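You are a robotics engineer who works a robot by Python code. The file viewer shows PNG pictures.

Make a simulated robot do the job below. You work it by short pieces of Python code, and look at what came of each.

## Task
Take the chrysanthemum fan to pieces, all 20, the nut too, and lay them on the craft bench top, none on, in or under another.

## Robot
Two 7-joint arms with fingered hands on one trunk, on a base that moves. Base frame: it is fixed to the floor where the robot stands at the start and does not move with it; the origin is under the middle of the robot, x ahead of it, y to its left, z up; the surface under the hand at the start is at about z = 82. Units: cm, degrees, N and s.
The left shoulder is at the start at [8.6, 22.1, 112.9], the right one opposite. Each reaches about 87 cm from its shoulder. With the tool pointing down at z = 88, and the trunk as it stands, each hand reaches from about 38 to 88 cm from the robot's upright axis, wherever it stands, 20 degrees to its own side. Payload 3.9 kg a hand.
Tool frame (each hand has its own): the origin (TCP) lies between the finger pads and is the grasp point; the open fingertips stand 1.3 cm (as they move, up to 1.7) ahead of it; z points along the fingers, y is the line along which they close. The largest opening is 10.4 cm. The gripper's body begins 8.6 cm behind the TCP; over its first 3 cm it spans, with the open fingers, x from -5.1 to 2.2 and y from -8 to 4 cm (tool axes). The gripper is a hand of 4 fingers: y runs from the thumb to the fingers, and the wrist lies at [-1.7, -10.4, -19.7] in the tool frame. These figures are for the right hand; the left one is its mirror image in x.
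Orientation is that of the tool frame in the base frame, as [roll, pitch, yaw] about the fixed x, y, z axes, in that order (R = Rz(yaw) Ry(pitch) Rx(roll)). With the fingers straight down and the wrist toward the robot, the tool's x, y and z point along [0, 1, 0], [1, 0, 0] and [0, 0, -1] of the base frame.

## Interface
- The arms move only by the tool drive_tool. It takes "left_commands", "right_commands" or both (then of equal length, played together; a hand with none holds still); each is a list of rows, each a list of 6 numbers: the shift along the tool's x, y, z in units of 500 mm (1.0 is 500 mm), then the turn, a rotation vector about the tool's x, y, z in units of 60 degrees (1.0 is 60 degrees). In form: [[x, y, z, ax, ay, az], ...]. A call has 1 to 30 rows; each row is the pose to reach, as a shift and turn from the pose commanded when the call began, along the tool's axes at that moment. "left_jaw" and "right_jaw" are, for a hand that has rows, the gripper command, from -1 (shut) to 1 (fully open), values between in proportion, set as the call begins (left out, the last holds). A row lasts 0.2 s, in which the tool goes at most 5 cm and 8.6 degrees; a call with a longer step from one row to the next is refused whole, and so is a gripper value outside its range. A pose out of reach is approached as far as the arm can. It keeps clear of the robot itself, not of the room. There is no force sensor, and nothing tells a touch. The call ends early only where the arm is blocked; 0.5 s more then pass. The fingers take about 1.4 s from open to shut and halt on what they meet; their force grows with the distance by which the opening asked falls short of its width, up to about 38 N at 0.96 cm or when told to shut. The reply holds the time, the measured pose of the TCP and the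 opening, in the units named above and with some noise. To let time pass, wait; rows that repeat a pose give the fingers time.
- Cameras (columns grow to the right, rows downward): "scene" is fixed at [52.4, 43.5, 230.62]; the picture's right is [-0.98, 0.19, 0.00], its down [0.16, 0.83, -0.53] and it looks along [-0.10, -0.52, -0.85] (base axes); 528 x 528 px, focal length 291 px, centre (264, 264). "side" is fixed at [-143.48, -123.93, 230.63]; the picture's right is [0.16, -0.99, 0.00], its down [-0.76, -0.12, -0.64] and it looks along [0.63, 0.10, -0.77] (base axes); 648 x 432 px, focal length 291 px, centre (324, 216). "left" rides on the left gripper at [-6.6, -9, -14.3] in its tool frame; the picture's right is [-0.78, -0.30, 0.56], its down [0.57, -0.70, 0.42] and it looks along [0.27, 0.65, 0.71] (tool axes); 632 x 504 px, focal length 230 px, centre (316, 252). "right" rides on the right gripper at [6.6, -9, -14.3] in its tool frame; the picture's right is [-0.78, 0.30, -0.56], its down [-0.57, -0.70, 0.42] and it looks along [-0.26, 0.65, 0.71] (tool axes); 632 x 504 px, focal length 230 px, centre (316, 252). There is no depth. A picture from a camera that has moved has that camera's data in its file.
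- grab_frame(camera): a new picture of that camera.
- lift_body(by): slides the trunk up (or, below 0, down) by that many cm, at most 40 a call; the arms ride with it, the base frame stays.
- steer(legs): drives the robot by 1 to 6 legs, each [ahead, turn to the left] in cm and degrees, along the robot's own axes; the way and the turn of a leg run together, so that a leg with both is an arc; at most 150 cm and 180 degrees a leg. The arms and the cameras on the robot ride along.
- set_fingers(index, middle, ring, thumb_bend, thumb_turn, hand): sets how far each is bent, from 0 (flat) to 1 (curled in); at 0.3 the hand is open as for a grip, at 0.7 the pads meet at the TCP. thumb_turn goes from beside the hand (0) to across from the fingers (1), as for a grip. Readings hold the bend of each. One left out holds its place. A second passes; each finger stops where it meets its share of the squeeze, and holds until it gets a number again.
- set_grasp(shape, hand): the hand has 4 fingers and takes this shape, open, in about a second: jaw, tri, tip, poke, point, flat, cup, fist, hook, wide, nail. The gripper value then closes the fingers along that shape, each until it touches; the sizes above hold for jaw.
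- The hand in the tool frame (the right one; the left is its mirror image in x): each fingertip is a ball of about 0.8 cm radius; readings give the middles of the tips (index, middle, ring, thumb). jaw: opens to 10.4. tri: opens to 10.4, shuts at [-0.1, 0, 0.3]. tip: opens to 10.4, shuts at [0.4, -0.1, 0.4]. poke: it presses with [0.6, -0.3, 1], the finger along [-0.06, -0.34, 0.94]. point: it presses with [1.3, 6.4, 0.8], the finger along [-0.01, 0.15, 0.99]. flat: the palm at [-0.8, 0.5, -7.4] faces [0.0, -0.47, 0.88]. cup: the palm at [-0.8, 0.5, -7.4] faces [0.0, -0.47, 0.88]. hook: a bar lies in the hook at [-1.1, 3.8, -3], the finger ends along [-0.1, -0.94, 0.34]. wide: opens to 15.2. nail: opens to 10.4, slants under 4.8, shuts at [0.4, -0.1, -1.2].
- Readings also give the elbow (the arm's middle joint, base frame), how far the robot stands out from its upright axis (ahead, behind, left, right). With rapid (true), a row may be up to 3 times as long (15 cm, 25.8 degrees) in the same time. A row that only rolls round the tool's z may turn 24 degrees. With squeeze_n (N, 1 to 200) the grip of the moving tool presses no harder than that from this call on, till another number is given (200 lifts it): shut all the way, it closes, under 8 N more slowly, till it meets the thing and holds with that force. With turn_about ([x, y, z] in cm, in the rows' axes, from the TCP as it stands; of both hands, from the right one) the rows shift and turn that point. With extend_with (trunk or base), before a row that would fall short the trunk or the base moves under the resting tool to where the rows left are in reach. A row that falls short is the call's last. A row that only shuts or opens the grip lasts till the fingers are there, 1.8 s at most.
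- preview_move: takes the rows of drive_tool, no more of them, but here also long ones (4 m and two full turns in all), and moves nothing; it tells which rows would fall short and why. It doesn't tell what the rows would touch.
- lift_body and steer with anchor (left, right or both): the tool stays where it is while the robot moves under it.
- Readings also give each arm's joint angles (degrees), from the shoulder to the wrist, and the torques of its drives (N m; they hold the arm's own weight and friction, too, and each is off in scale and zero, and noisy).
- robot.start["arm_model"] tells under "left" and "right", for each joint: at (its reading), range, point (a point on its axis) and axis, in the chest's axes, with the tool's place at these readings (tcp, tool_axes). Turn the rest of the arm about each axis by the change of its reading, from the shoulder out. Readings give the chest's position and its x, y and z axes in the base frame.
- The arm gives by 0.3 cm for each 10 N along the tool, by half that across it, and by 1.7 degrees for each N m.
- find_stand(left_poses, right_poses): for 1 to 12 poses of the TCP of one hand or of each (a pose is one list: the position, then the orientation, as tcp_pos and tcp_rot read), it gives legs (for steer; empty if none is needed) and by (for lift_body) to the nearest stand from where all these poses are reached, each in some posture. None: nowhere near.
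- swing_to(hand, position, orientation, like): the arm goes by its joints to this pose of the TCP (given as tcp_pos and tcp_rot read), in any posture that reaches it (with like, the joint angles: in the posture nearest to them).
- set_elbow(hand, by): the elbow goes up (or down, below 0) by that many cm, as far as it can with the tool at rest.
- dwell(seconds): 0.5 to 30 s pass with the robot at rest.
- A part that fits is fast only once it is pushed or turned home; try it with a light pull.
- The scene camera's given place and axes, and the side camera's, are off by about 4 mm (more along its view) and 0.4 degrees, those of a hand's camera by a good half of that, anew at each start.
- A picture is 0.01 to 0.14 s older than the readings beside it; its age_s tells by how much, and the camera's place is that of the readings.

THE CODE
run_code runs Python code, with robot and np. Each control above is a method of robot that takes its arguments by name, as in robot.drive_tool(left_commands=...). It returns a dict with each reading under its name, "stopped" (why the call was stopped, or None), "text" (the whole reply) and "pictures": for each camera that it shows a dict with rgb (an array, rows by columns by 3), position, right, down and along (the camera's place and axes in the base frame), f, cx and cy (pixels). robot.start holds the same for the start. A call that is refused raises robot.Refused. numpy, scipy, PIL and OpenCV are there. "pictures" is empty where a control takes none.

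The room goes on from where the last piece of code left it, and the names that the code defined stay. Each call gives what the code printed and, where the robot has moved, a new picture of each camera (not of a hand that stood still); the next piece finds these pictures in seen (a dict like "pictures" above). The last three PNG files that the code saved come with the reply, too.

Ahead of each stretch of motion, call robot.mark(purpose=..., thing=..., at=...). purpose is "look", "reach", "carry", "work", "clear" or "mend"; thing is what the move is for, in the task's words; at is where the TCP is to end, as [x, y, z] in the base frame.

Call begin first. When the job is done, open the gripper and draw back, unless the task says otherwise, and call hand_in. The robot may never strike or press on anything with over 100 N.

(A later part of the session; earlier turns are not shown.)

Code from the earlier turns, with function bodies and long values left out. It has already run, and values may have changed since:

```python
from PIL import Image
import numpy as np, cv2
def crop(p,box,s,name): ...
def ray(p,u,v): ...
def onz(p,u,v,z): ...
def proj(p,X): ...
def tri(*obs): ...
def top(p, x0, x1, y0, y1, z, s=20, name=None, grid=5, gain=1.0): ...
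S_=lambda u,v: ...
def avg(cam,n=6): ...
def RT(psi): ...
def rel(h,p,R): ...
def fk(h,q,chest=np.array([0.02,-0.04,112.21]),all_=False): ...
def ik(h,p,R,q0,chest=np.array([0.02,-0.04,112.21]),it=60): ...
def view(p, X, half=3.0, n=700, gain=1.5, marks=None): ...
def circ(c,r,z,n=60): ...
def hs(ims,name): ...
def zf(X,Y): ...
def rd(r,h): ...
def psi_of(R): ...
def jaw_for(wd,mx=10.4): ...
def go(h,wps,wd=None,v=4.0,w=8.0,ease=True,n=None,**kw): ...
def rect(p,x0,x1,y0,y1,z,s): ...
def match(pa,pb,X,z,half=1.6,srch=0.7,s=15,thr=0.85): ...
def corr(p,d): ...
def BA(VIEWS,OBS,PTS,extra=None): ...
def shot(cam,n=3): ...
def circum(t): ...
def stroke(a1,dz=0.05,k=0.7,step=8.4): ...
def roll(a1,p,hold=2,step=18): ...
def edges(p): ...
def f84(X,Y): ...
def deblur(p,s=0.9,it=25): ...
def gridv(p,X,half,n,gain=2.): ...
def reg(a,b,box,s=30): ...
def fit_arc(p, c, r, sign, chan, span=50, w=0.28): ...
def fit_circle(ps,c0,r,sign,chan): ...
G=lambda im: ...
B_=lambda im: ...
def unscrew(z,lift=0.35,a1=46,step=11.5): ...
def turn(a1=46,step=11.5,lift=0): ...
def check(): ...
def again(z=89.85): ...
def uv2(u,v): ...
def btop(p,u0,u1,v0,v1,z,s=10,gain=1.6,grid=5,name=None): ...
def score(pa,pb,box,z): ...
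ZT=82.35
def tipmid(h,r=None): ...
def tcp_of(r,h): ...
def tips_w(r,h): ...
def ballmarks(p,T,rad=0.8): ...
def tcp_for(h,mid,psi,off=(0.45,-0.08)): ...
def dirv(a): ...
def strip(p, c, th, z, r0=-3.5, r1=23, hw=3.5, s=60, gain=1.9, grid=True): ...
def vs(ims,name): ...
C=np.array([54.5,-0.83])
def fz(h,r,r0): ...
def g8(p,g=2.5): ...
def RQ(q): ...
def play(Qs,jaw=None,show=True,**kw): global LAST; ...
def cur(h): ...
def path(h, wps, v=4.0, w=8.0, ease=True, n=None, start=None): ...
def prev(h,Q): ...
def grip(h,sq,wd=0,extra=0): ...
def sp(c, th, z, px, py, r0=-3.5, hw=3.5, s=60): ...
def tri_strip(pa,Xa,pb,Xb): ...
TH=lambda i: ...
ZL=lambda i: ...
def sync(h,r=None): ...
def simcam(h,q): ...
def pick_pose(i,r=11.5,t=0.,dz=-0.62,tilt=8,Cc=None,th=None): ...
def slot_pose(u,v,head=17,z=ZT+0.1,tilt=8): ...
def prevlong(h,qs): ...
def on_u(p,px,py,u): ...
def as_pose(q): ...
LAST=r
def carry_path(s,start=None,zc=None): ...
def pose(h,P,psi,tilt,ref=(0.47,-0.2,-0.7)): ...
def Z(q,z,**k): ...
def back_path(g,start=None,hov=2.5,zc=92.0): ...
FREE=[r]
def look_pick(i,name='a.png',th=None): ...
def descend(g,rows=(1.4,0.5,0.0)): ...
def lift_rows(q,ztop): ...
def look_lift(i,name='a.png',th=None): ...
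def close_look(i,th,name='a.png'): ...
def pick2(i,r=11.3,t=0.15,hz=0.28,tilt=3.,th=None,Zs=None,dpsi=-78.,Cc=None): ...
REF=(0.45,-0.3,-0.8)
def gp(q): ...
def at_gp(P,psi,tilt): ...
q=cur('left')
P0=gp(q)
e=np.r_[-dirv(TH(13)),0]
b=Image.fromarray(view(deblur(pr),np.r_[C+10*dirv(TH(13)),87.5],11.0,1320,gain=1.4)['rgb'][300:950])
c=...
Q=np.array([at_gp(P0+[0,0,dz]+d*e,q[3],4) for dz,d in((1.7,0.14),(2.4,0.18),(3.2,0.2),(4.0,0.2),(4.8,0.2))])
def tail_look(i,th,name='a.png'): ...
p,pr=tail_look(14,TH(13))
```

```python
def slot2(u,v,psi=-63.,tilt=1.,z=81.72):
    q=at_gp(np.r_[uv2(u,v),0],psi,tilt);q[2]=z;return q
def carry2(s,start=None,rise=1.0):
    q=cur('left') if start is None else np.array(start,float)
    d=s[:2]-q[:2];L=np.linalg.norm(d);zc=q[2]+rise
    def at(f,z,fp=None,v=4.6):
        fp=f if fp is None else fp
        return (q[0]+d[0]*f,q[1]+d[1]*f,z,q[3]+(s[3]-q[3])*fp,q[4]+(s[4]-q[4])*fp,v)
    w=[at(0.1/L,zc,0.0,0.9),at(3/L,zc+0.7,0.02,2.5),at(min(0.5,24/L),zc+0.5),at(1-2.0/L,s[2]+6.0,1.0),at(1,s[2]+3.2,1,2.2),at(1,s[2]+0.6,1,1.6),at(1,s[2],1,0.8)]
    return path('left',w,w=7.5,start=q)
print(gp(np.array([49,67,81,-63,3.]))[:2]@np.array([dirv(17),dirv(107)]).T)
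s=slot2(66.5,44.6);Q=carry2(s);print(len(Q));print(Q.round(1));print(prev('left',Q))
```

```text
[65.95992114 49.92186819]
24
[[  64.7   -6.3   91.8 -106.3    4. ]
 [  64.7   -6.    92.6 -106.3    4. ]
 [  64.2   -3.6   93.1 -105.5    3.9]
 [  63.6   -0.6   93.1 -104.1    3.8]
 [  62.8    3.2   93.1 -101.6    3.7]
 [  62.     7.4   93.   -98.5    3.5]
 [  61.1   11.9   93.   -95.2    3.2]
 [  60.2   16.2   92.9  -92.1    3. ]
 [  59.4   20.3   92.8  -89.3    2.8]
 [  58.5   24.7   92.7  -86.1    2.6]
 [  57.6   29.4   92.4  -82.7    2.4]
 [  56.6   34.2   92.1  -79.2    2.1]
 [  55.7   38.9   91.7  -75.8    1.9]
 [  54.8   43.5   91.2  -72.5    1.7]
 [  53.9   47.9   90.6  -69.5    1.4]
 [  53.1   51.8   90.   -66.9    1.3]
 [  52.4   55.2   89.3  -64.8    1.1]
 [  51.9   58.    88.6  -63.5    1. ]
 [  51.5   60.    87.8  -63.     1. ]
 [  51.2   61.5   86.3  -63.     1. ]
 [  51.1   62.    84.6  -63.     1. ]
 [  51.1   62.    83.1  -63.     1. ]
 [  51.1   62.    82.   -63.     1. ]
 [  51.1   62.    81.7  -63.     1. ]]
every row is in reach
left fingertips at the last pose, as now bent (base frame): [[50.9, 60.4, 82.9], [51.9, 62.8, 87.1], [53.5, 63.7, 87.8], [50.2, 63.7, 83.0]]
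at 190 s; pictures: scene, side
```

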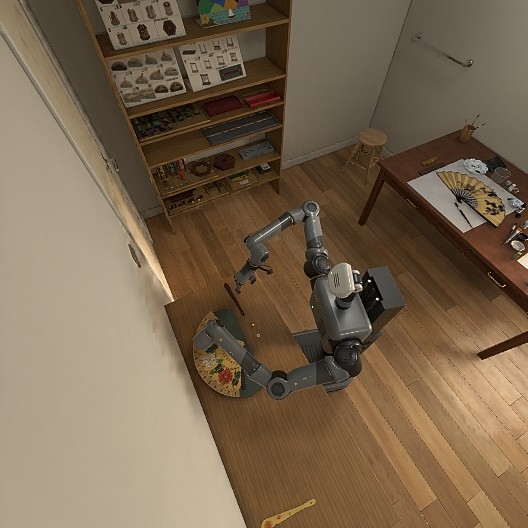

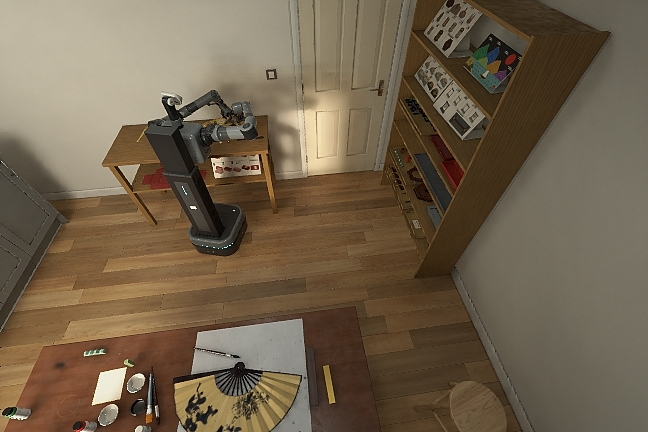

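```python
robot.mark(purpose='carry',thing='leaf 14',at=[float(x) for x in s[:3]])
r=play({'left':Q})
def place_look(name='a.png',u=66,v=45):
    p=shot('left',3);T=tips_w(LAST,'left');X=T[[0,3]].mean(0)-[0,0,0.6]
    a=view(p,X,3.0,600,gain=1.3)['rgb']
    b=np.array(btop(p,u-17,u+13,v-15,v+15,ZT+0.24,s=20,gain=1.3))
    hs([a,b],name);return p
p=place_look()
```

```text
left t 195.4 stop None pos [50.99, 62.0, 81.7] rot [-178.8, 0.2, 26.7] w 1.46 cmd [51.09 62.04 81.72] -63.0
   tips [[-0.77, 1.2, -1.13], [1.09, -0.49, -5.44], [2.92, -0.55, -6.05], [0.01, -1.84, -1.25]] q [19.5, 71.4, -2.6, 53.9, 102.6, -93.1, -88.7]
at 195 s; pictures: scene, left, side, a.png
```

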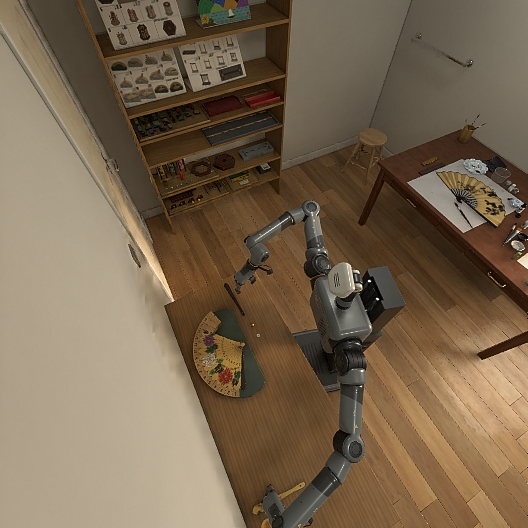

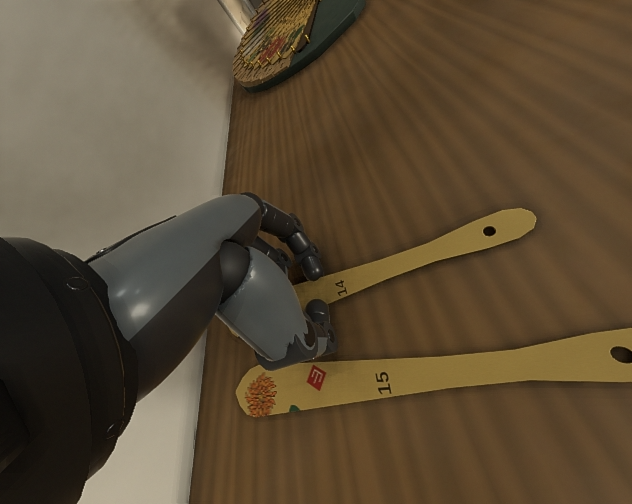

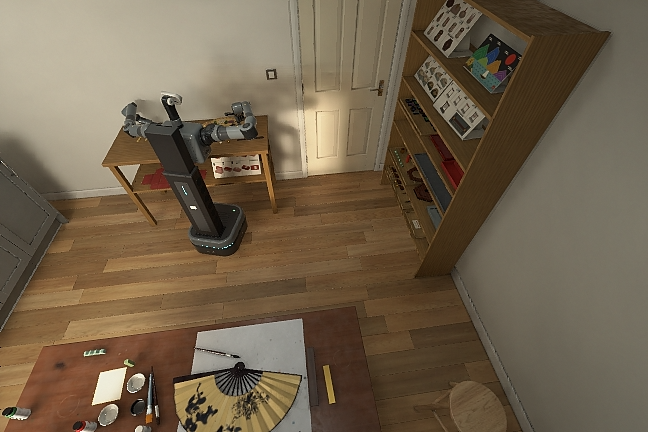

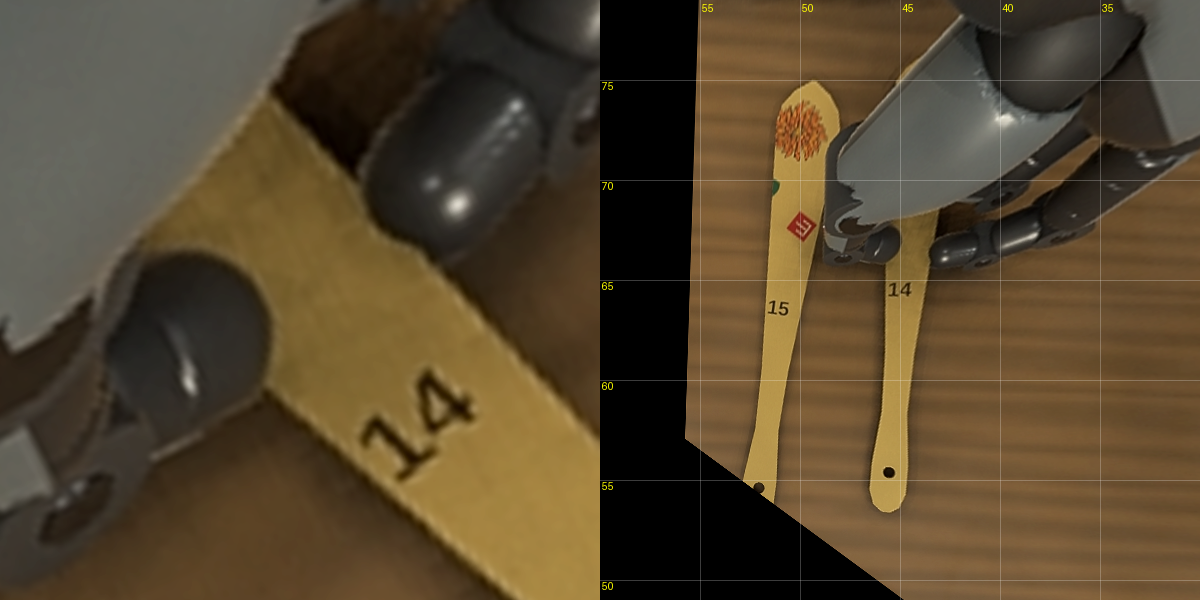

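```python
def release(name,wd=3.1):
    q=cur('left');robot.mark(purpose='clear',thing=name,at=[q[0],q[1],q[2]+2.6])
    return play({'left':np.array([Z(q,q[2]+d) for d in(0.03,0.08,0.2,1.0,2.6)])},{'left':jaw_for(wd)})
r=release('leaf 14')
p=place_look()
```

```text
left t 197.6 stop None pos [51.06, 62.04, 84.16] rot [-178.8, 0.1, 26.7] w 3.08 cmd [51.09 62.04 84.32] -63.0
   tips [[-0.97, 2.33, -1.0], [1.15, -0.44, -4.58], [3.01, -0.78, -5.44], [0.0, -2.37, -1.27]] q [19.2, 73.3, -1.1, 55.8, 103.5, -94.8, -86.5]
at 198 s; pictures: scene, left, side, a.png
```

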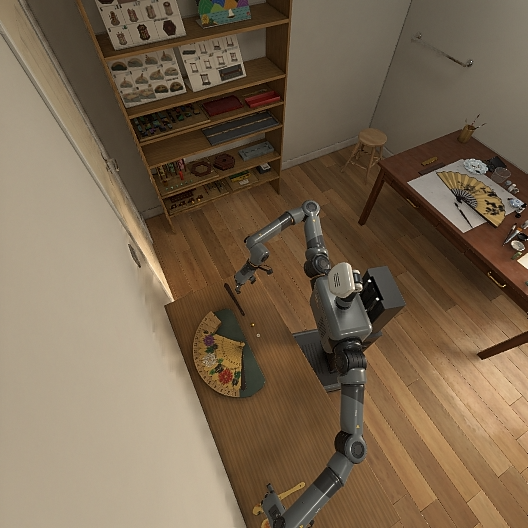

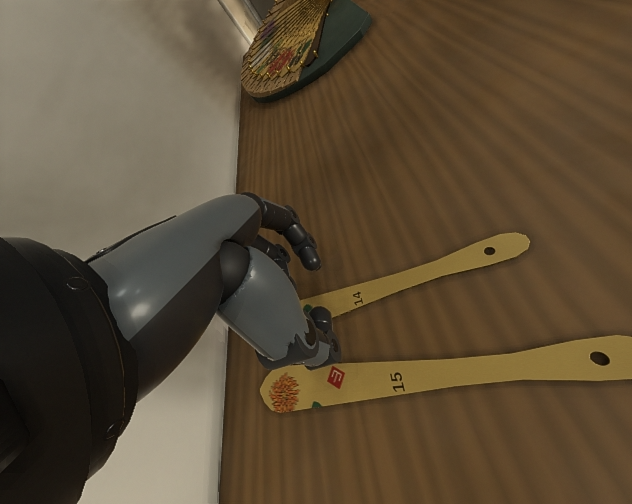

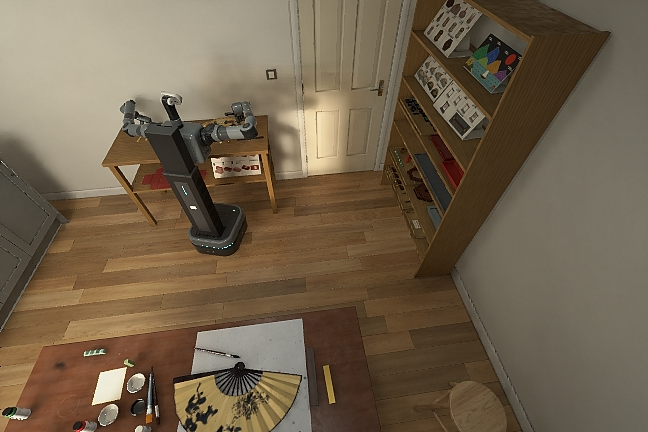

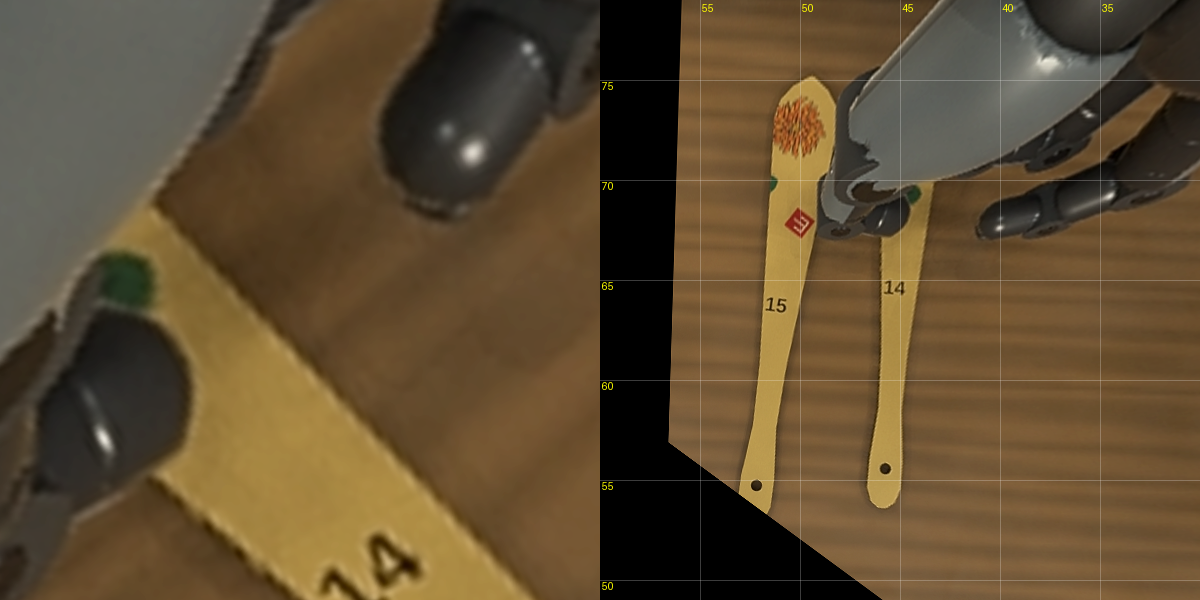

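```python
def back2(g,start=None,zc=None):
    q=cur('left') if start is None else np.array(start,float)
    d=g[:2]-q[:2];L=np.linalg.norm(d);zc=zc or 91.0
    def at(f,z,fp=None,v=4.7):
        fp=f if fp is None else fp
        return (q[0]+d[0]*f,q[1]+d[1]*f,z,q[3]+(g[3]-q[3])*fp,q[4]+(g[4]-q[4])*fp,v)
    w=[at(min(0.35,16/L),min(zc-1.0,q[2]+5)),at(max(0.6,1-13/L),zc),at(1-1.5/L,g[2]+3.4,1.0,4.0),at(1,g[2]+1.6,1,1.6),at(1,g[2]+0.4,1,1.1),at(1,g[2],1,0.6)]
    return path('left',w,w=7.5,start=q)
i=13
g=pick2(i,r=11.1,t=0.15,hz=0.28,tilt=2.,dpsi=-77);Q=back2(g);print(Q[-8:].round(1));tx=prev('left',Q);print(tx)
assert 'every row' in tx
robot.mark(purpose='reach',thing=f'leaf {i}',at=[float(x) for x in g[:3]])
r=play({'left':Q});print('F',fz('left',r,FREE)[:2])
p0,pr0=close_look(i,TH(i),'a.png')
r=grip('left',4,wd=0)
p1,pr1=close_look(i,TH(i),'b.png')
```

```text
[[  62.2    7.3   91.   -95.4    1.8]
 [  63.1    3.    90.8  -98.4    1.9]
 [  63.9   -1.3   90.2 -101.5    2. ]
 [  64.5   -4.3   89.4 -103.3    2. ]
 [  64.8   -5.6   88.3 -103.3    2. ]
 [  64.9   -6.    87.1 -103.3    2. ]
 [  64.9   -6.    86.1 -103.3    2. ]
 [  64.9   -6.    85.8 -103.3    2. ]]
every row is in reach
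left fingertips at the last pose, as now bent (base frame): [[63.5, -8.1, 86.9], [66.0, -6.0, 90.5], [67.9, -6.2, 91.3], [65.4, -3.7, 87.2]]
left t 201.8 stop None pos [64.84, -5.91, 86.14] rot [-178.0, 0.1, -13.2] w 3.1 cmd [64.89 -5.98 85.83] -103.3
   tips [[-0.97, 2.33, -1.0], [1.15, -0.44, -4.58], [3.01, -0.78, -5.44], [0.0, -2.37, -1.27]] q [64.3, 20.0, -44.9, 70.4, 86.2, -81.6, -51.4]
F (np.float64(2.727181339640871), np.float64(0.5901077170016341))
left t 203.5 stop None pos [64.86, -6.01, 86.14] rot [-178.0, 0.1, -13.2] w 1.7 cmd [64.89 -5.98 85.83] -103.3
   tips [[-0.82, 1.45, -1.15], [1.07, -0.41, -5.16], [2.98, -0.68, -5.91], [0.01, -1.81, -1.46]] q [64.2, 20.0, -44.9, 70.6, 86.2, -81.5, -51.4]
at 204 s; pictures: scene, left, side, a.png, b.png
```

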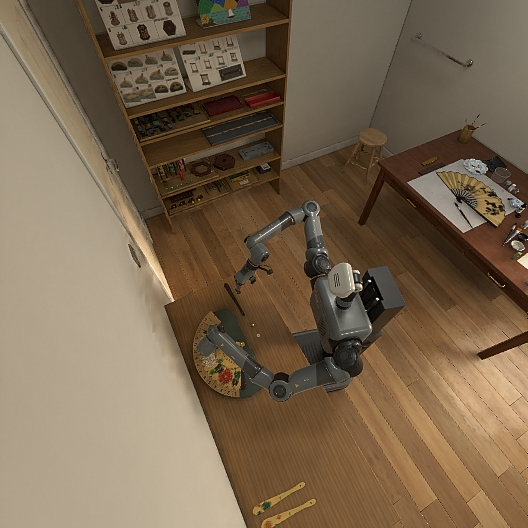

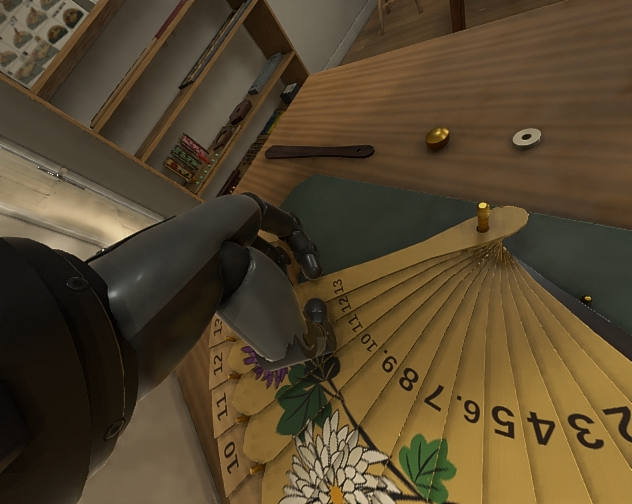

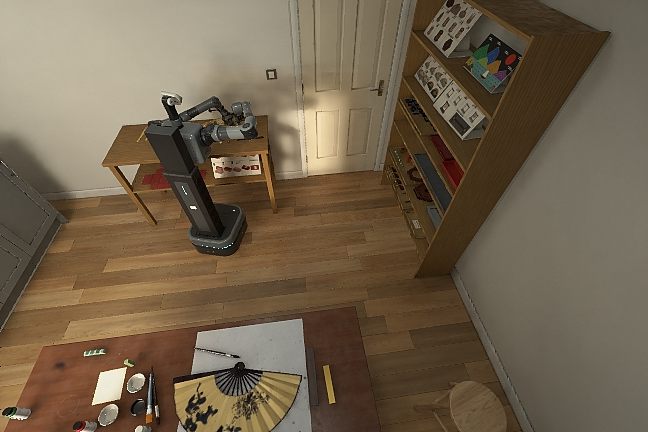

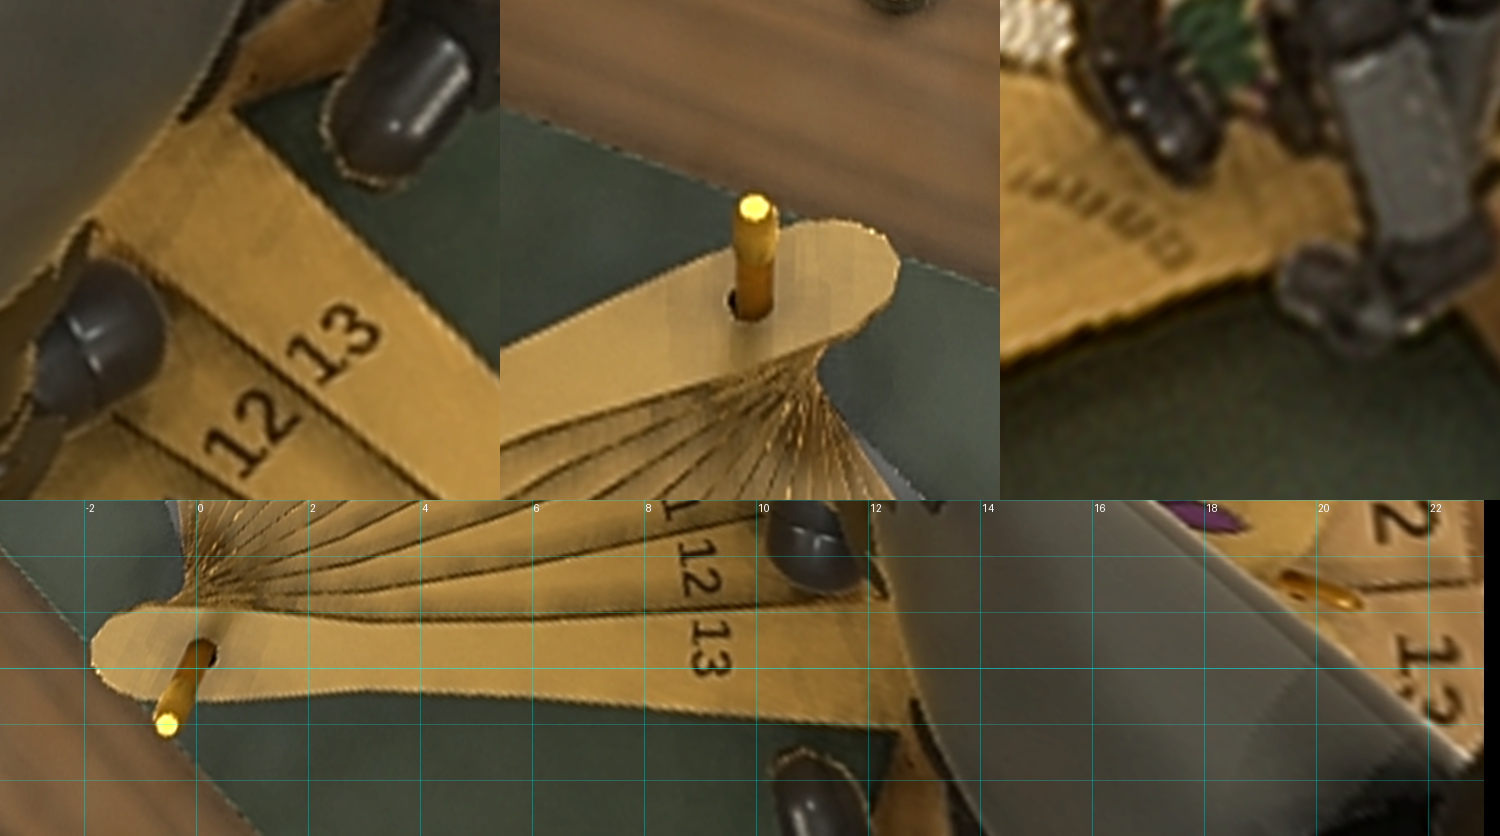

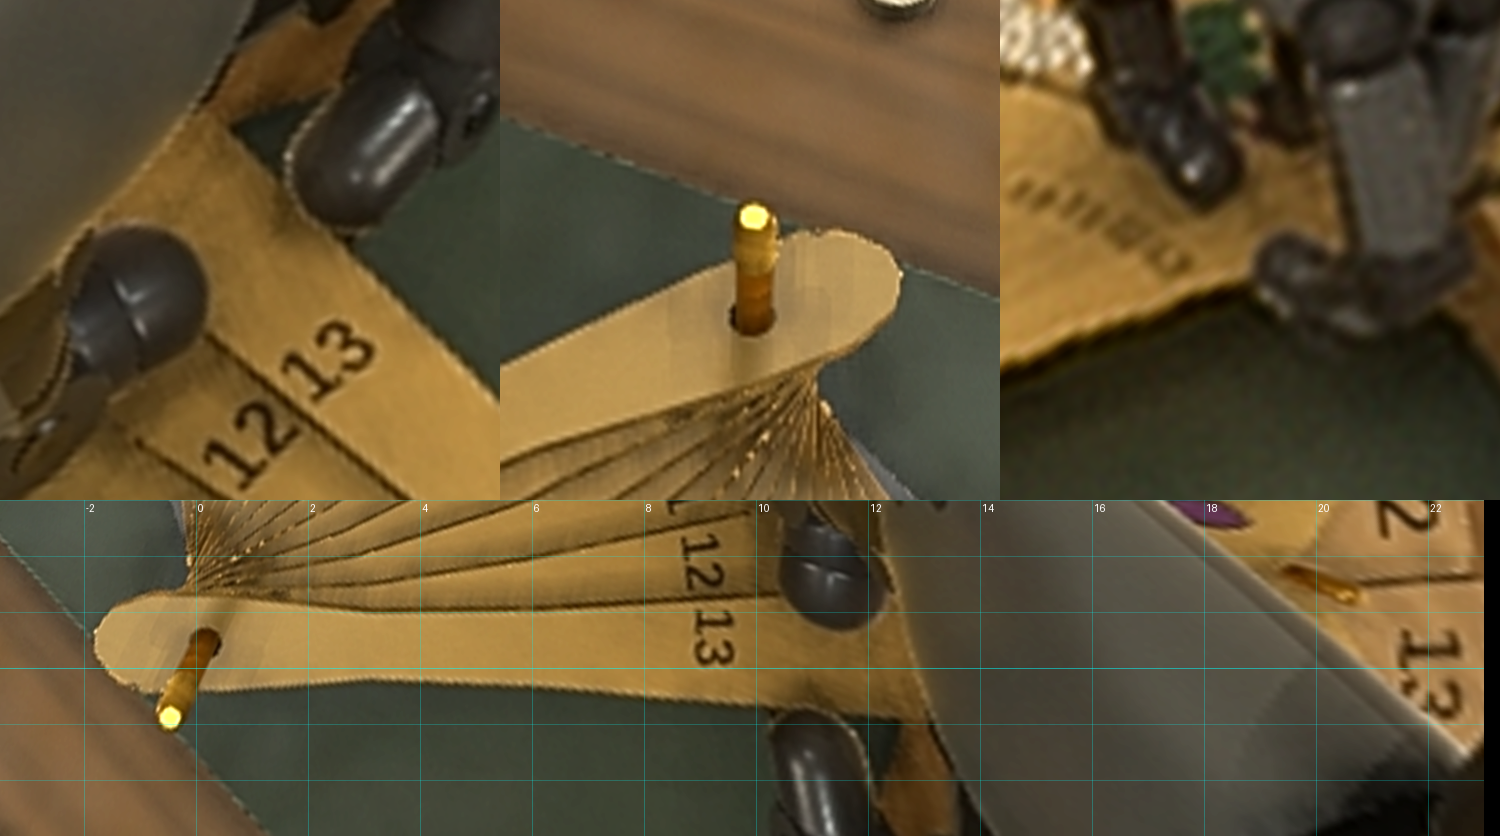

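```python
def lift2(i,ztop=91.6,delta=0.1,th=None):
    th=TH(i) if th is None else th
    q=cur('left');e=np.r_[-dirv(th),0,0,0];Q=lift_rows(q,ztop)
    for k in range(len(Q)): Q[k]+=e*delta*min(1,max(0,(Q[k][2]-q[2]-0.5)/1.5))
    return Q
s=slot2(66.5,39.1)
robot.mark(purpose='carry',thing=f'leaf {i}',at=[float(x) for x in s[:3]])
r=play({'left':lift2(i)})
p,pr=tail_look(i,TH(i))
```

```text
left t 205.5 stop None pos [64.78, -6.09, 91.65] rot [-178.0, 0.2, -13.2] w 1.5 cmd [64.8  -5.94 91.6 ] -103.3
   tips [[-0.79, 1.31, -1.21], [1.08, -0.28, -5.44], [3.04, -0.65, -6.06], [0.06, -1.81, -1.24]] q [68.9, 22.1, -43.3, 72.8, 89.6, -85.0, -47.4]
at 206 s; pictures: scene, left, side, a.png
```

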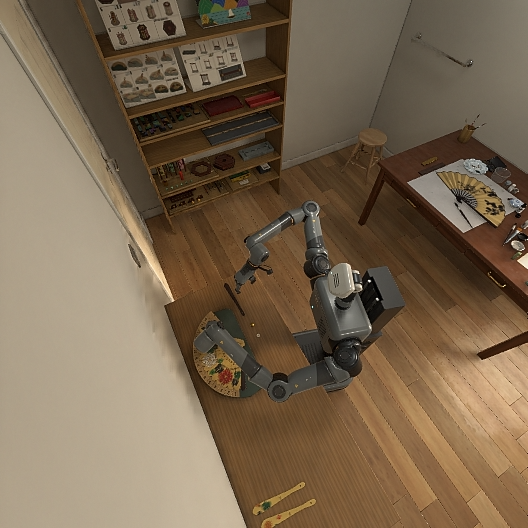

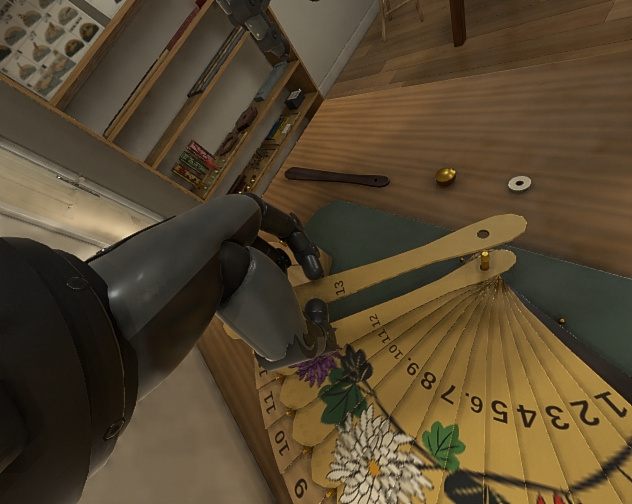

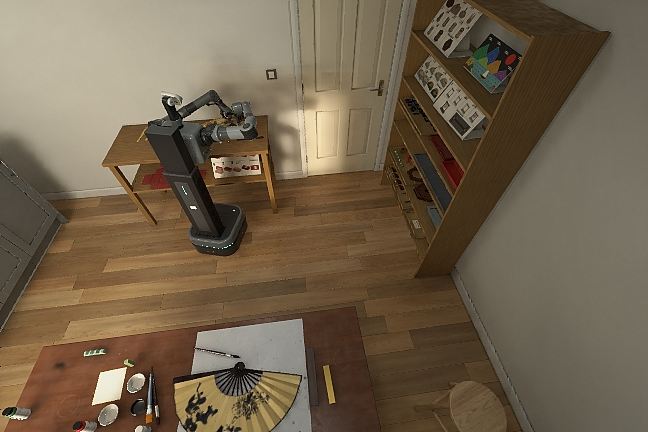

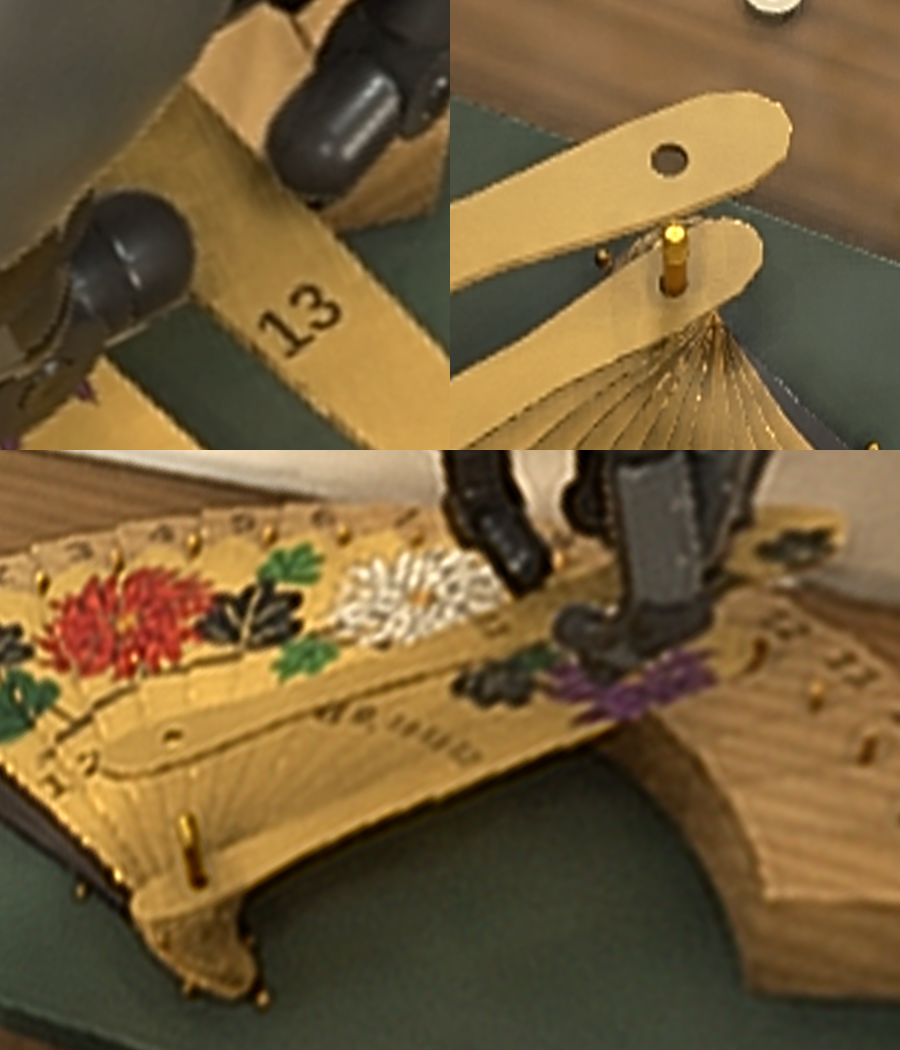

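```python
def carry3(s,start=None,rise=0.):
    q=cur('left') if start is None else np.array(start,float)
    d=s[:2]-q[:2];L=np.linalg.norm(d);zc=q[2]+rise
    def at(f,z,fp=None,v=4.6):
        fp=f if fp is None else fp
        return (q[0]+d[0]*f,q[1]+d[1]*f,z,q[3]+(s[3]-q[3])*fp,q[4]+(s[4]-q[4])*fp,v)
    w=([at(0.1/L,zc,0.0,0.9)] if rise>0 else [])+[at(2.5/L,zc+0.4,0.03,2.5),at(min(0.55,22/L),zc+0.2),at(1-2.0/L,s[2]+5.0,1.0),at(1,s[2]+2.4,1,2.2),at(1,s[2]+0.5,1,1.6),at(1,s[2],1,0.8)]
    return path('left',w,w=7.5,start=q)
def put(i,u,v,psi=-63.,rise=0.,name=None,z=81.72,tilt=1.):
    name=name or f'leaf {i}'
    s=slot2(u,v,psi,tilt,z);Q=carry3(s,rise=rise);tx=prev('left',Q);assert 'every row' in tx,tx
    robot.mark(purpose='carry',thing=name,at=[float(x) for x in s[:3]])
    r=play({'left':Q});assert not r['stopped']
    p=shot('left',2);a=np.array(btop(p,u-17,u+13,v-12,v+18,ZT+0.24,s=16,gain=1.3))
    r=release(name)
    p=shot('left',2);b=np.array(btop(p,u-17,u+13,v-12,v+18,ZT+0.24,s=16,gain=1.3))
    hs([a,b],'a.png')
put(13,66.5,39.2)
```

```text
left t 210.2 stop None pos [52.58, 56.86, 81.66] rot [-178.9, 0.0, 27.3] w 1.5 cmd [52.66 56.88 81.72] -63.0
   tips [[-0.79, 1.31, -1.21], [1.08, -0.28, -5.44], [3.04, -0.65, -6.06], [0.06, -1.81, -1.24]] q [11.3, 72.1, 0.0, 69.5, 105.1, -86.9, -78.7]
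left t 212.4 stop None pos [52.66, 56.87, 84.42] rot [-178.9, -0.2, 27.3] w 3.12 cmd [52.66 56.88 84.32] -63.0
   tips [[-0.85, 2.21, -1.21], [1.1, -0.33, -4.66], [2.96, -0.69, -5.41], [-0.01, -2.47, -1.27]] q [11.2, 74.0, 1.8, 71.0, 106.2, -88.5, -76.7]
at 212 s; pictures: scene, left, side, a.png
```

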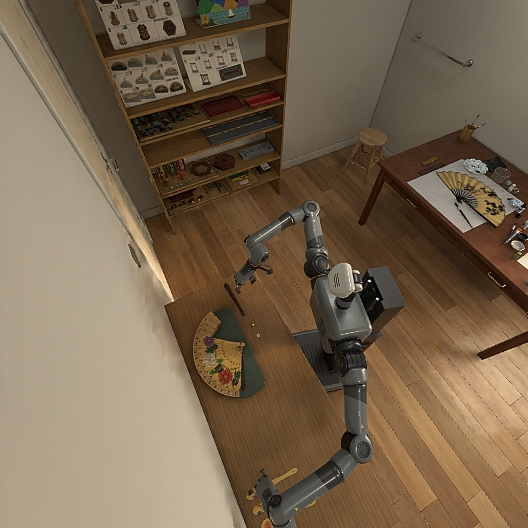

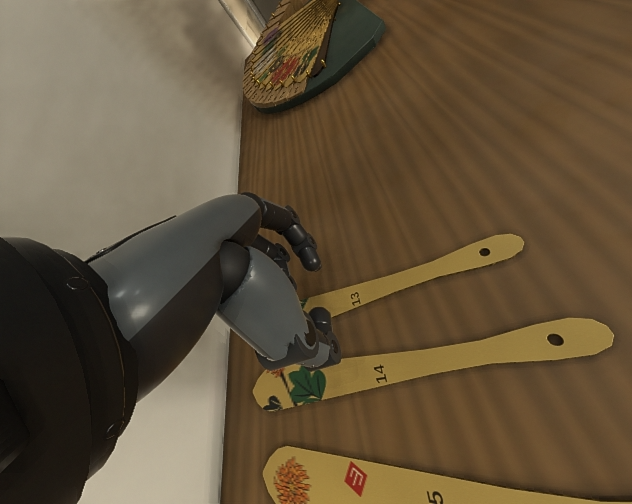

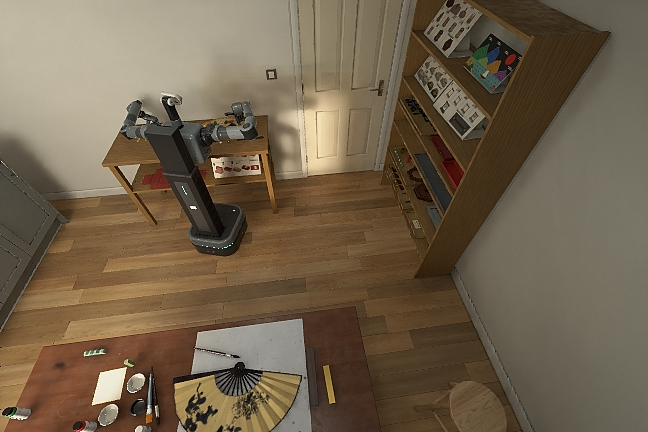

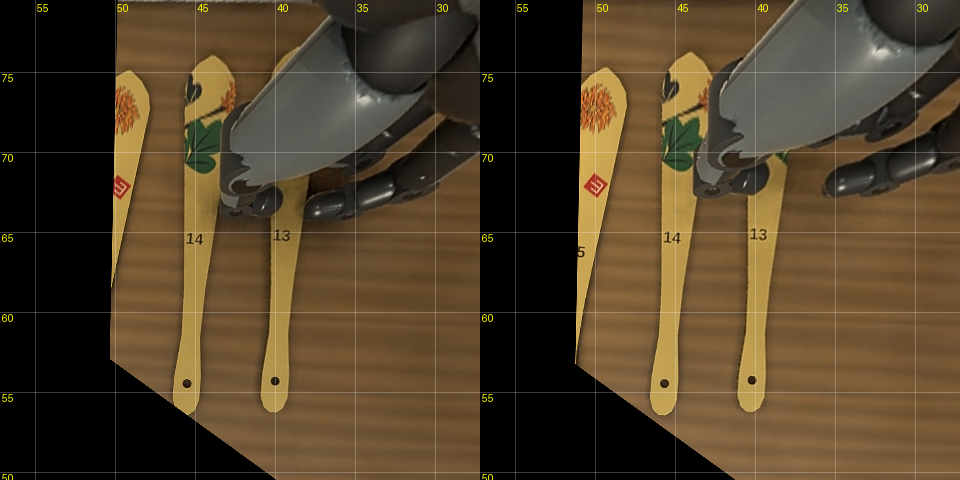

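```python
def fetch(i,slot,r=11.1,t=0.15,hz=0.28,tilt=2.,dpsi=-77,ztop=91.2,zc=None,sq=4):
    g=pick2(i,r=r,t=t,hz=hz,tilt=tilt,dpsi=dpsi);Q=back2(g,zc=zc);tx=prev('left',Q);assert 'every row' in tx,tx
    robot.mark(purpose='reach',thing=f'leaf {i}',at=[float(x) for x in g[:3]])
    r=play({'left':Q});assert not r['stopped']
    r=grip('left',sq,wd=0)
    p=shot('left',2);s=strip(p,C,TH(i),ZL(i),s=34,gain=1.4,hw=3)
    if not 1.4<r['left_gripper_width']<2.1:
        close_look(i,TH(i),'a.png');print('odd grip');return
    robot.mark(purpose='carry',thing=f'leaf {i}',at=[float(x) for x in slot2(*slot)[:3]])
    r=play({'left':lift2(i,ztop)})
    tail_look(i,TH(i));vs([s,Image.open('a.png')],'a.png')
fetch(12,(66.5,33.8))
```

```text
left t 216.5 stop None pos [65.53, -4.4, 85.79] rot [-177.9, 0.0, -4.7] w 3.12 cmd [65.54 -4.39 85.58] -94.8
   tips [[-0.85, 2.21, -1.21], [1.1, -0.33, -4.66], [2.96, -0.69, -5.41], [0.07, -2.38, -1.41]] q [61.6, 23.5, -45.0, 75.9, 83.2, -78.0, -42.9]
left t 218.0 stop None pos [65.55, -4.55, 85.93] rot [-177.9, 0.0, -4.7] w 1.53 cmd [65.54 -4.39 85.58] -94.8
   tips [[-0.77, 1.31, -1.19], [1.11, -0.28, -5.15], [3.07, -0.69, -5.95], [-0.09, -1.97, -1.31]] q [61.6, 23.5, -44.9, 75.9, 83.2, -78.0, -42.9]
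left t 219.8 stop None pos [65.33, -4.51, 91.25] rot [-178.0, 0.1, -4.8] w 1.42 cmd [65.44 -4.36 91.2 ] -94.8
   tips [[-0.77, 1.31, -1.19], [1.1, -0.31, -5.28], [3.01, -0.63, -6.12], [-0.11, -1.78, -1.31]] q [65.1, 24.9, -42.0, 78.0, 85.3, -82.3, -39.5]
at 220 s; pictures: scene, left, side, a.png
```

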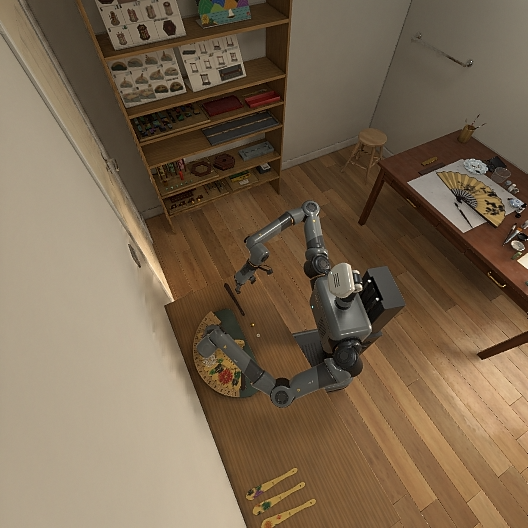

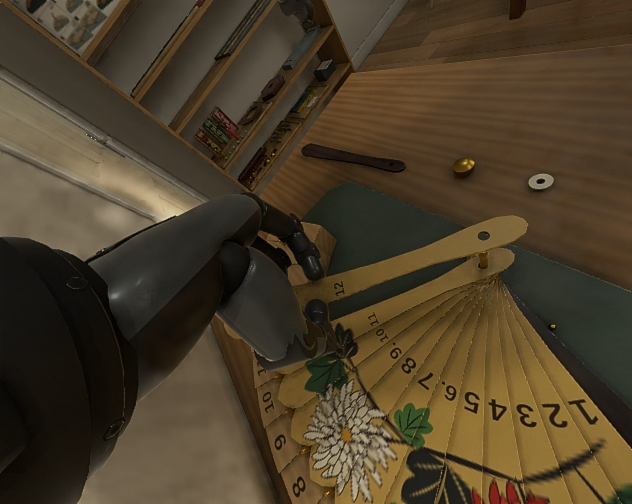

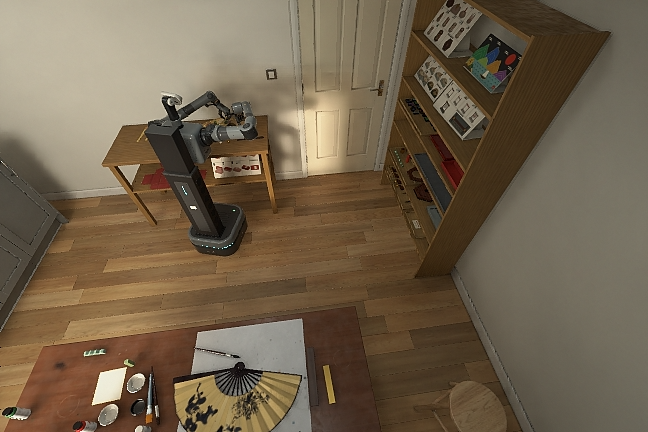

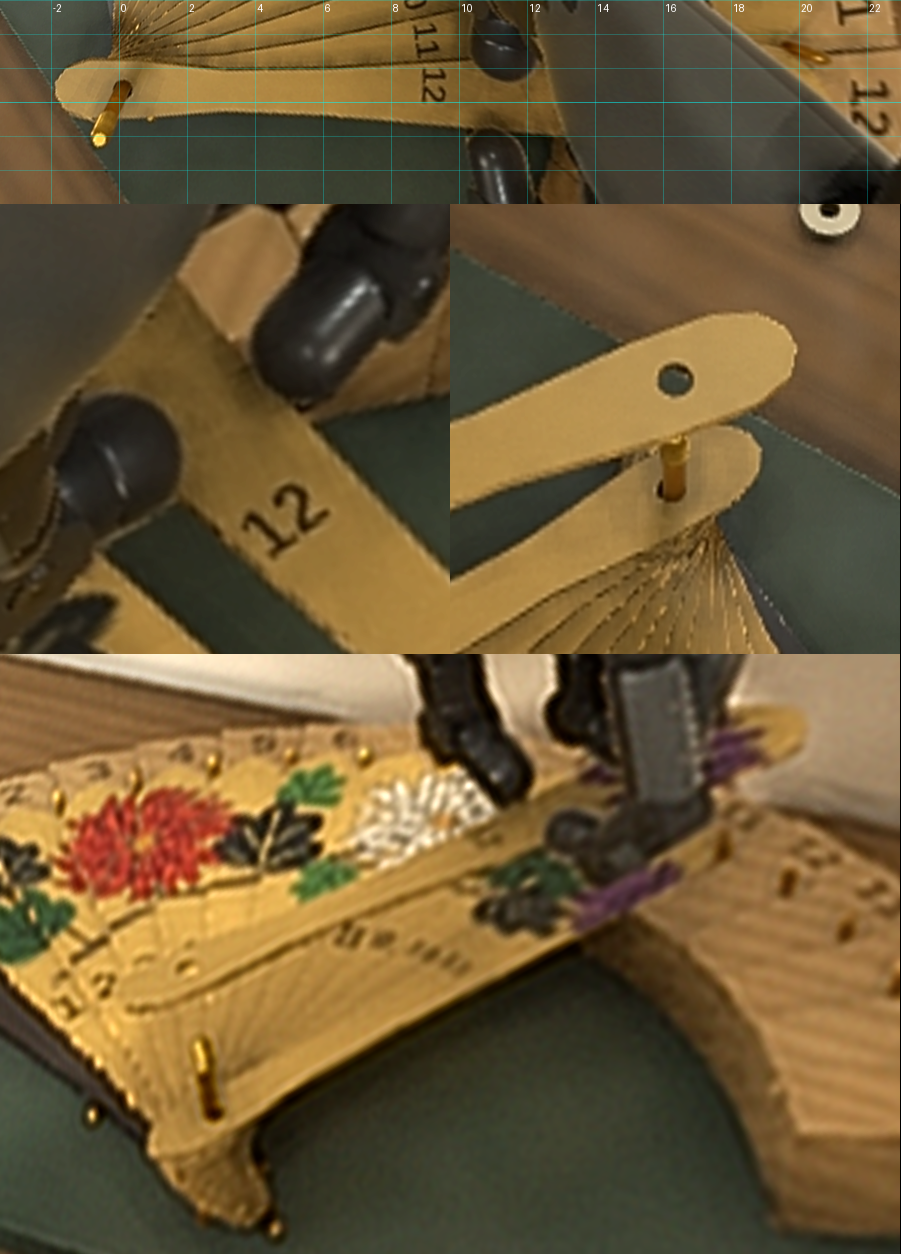

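```python
put(12,66.5,33.8)
```

```text
left t 224.0 stop None pos [54.26, 51.61, 81.65] rot [-179.0, -0.1, 26.9] w 1.41 cmd [54.24 51.72 81.72] -63.0
   tips [[-0.77, 1.31, -1.19], [1.1, -0.31, -5.28], [3.01, -0.63, -6.12], [-0.11, -1.78, -1.31]] q [8.9, 71.1, -0.5, 79.8, 104.0, -82.2, -70.8]
left t 226.2 stop None pos [54.18, 51.65, 84.37] rot [-178.8, -0.2, 27.0] w 3.14 cmd [54.24 51.72 84.32] -63.0
   tips [[-0.87, 2.21, -1.2], [1.06, -0.27, -4.6], [2.96, -0.78, -5.4], [0.02, -2.39, -1.19]] q [8.6, 74.1, 0.7, 81.4, 106.5, -83.2, -69.0]
at 226 s; pictures: scene, left, side, a.png
```

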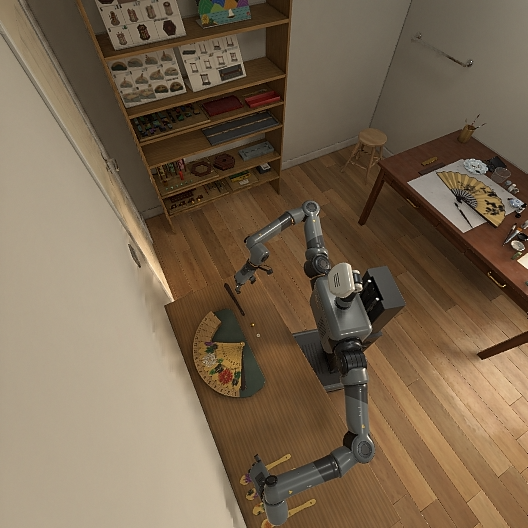

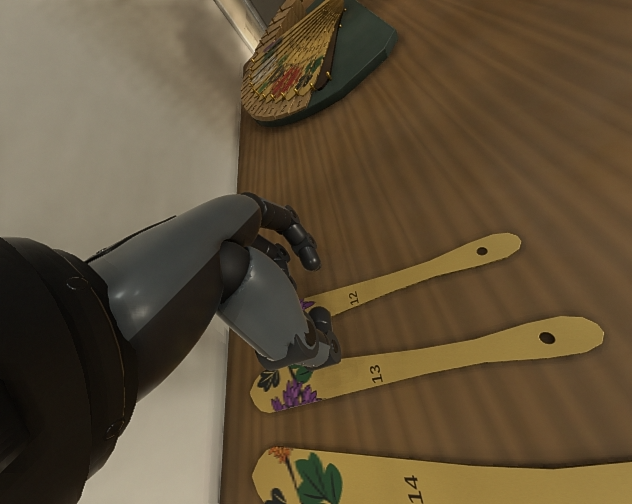

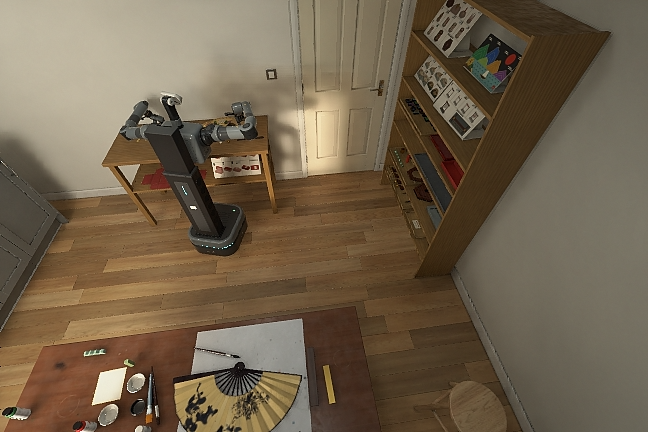

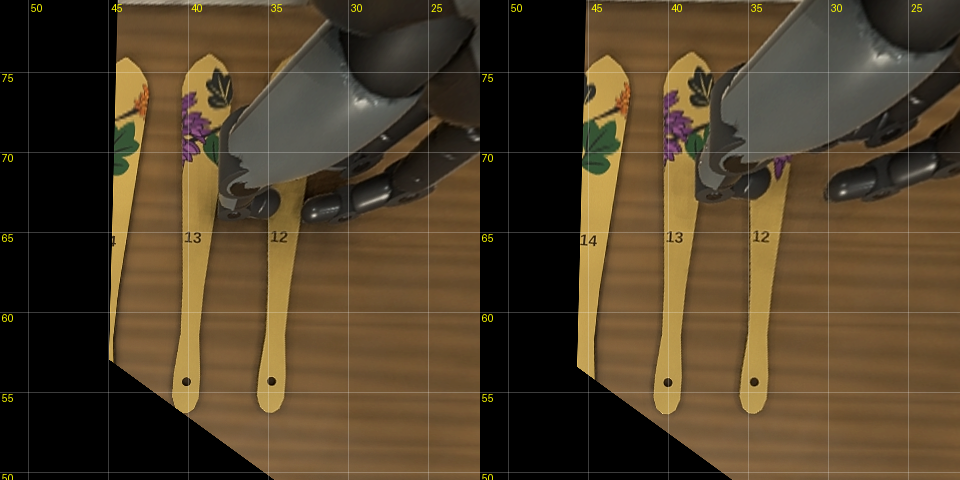

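```python
fetch(11,(66.5,28.4))
```

```text
left t 230.0 stop None pos [65.94, -2.72, 85.6] rot [-177.9, 0.1, 3.6] w 3.17 cmd [65.94 -2.72 85.33] -86.3
   tips [[-0.87, 2.21, -1.2], [1.06, -0.27, -4.6], [2.96, -0.78, -5.4], [0.04, -2.36, -1.47]] q [59.1, 27.4, -45.4, 80.9, 80.4, -74.5, -34.4]
left t 231.8 stop None pos [65.85, -2.84, 85.61] rot [-178.0, 0.2, 3.8] w 1.71 cmd [65.94 -2.72 85.33] -86.3
   tips [[-0.81, 1.45, -1.22], [1.11, -0.28, -5.01], [2.97, -0.7, -5.78], [-0.05, -1.84, -1.39]] q [59.1, 27.4, -45.4, 80.9, 80.4, -74.4, -34.4]
left t 233.8 stop None pos [65.93, -2.68, 91.16] rot [-177.9, 0.1, 3.8] w 1.47 cmd [65.85 -2.7  91.2 ] -86.3
   tips [[-0.86, 1.26, -1.11], [1.13, -0.32, -5.41], [2.95, -0.57, -6.13], [0.03, -1.83, -1.27]] q [62.8, 28.9, -42.3, 83.2, 82.7, -79.2, -31.1]
at 234 s; pictures: scene, left, side, a.png
```

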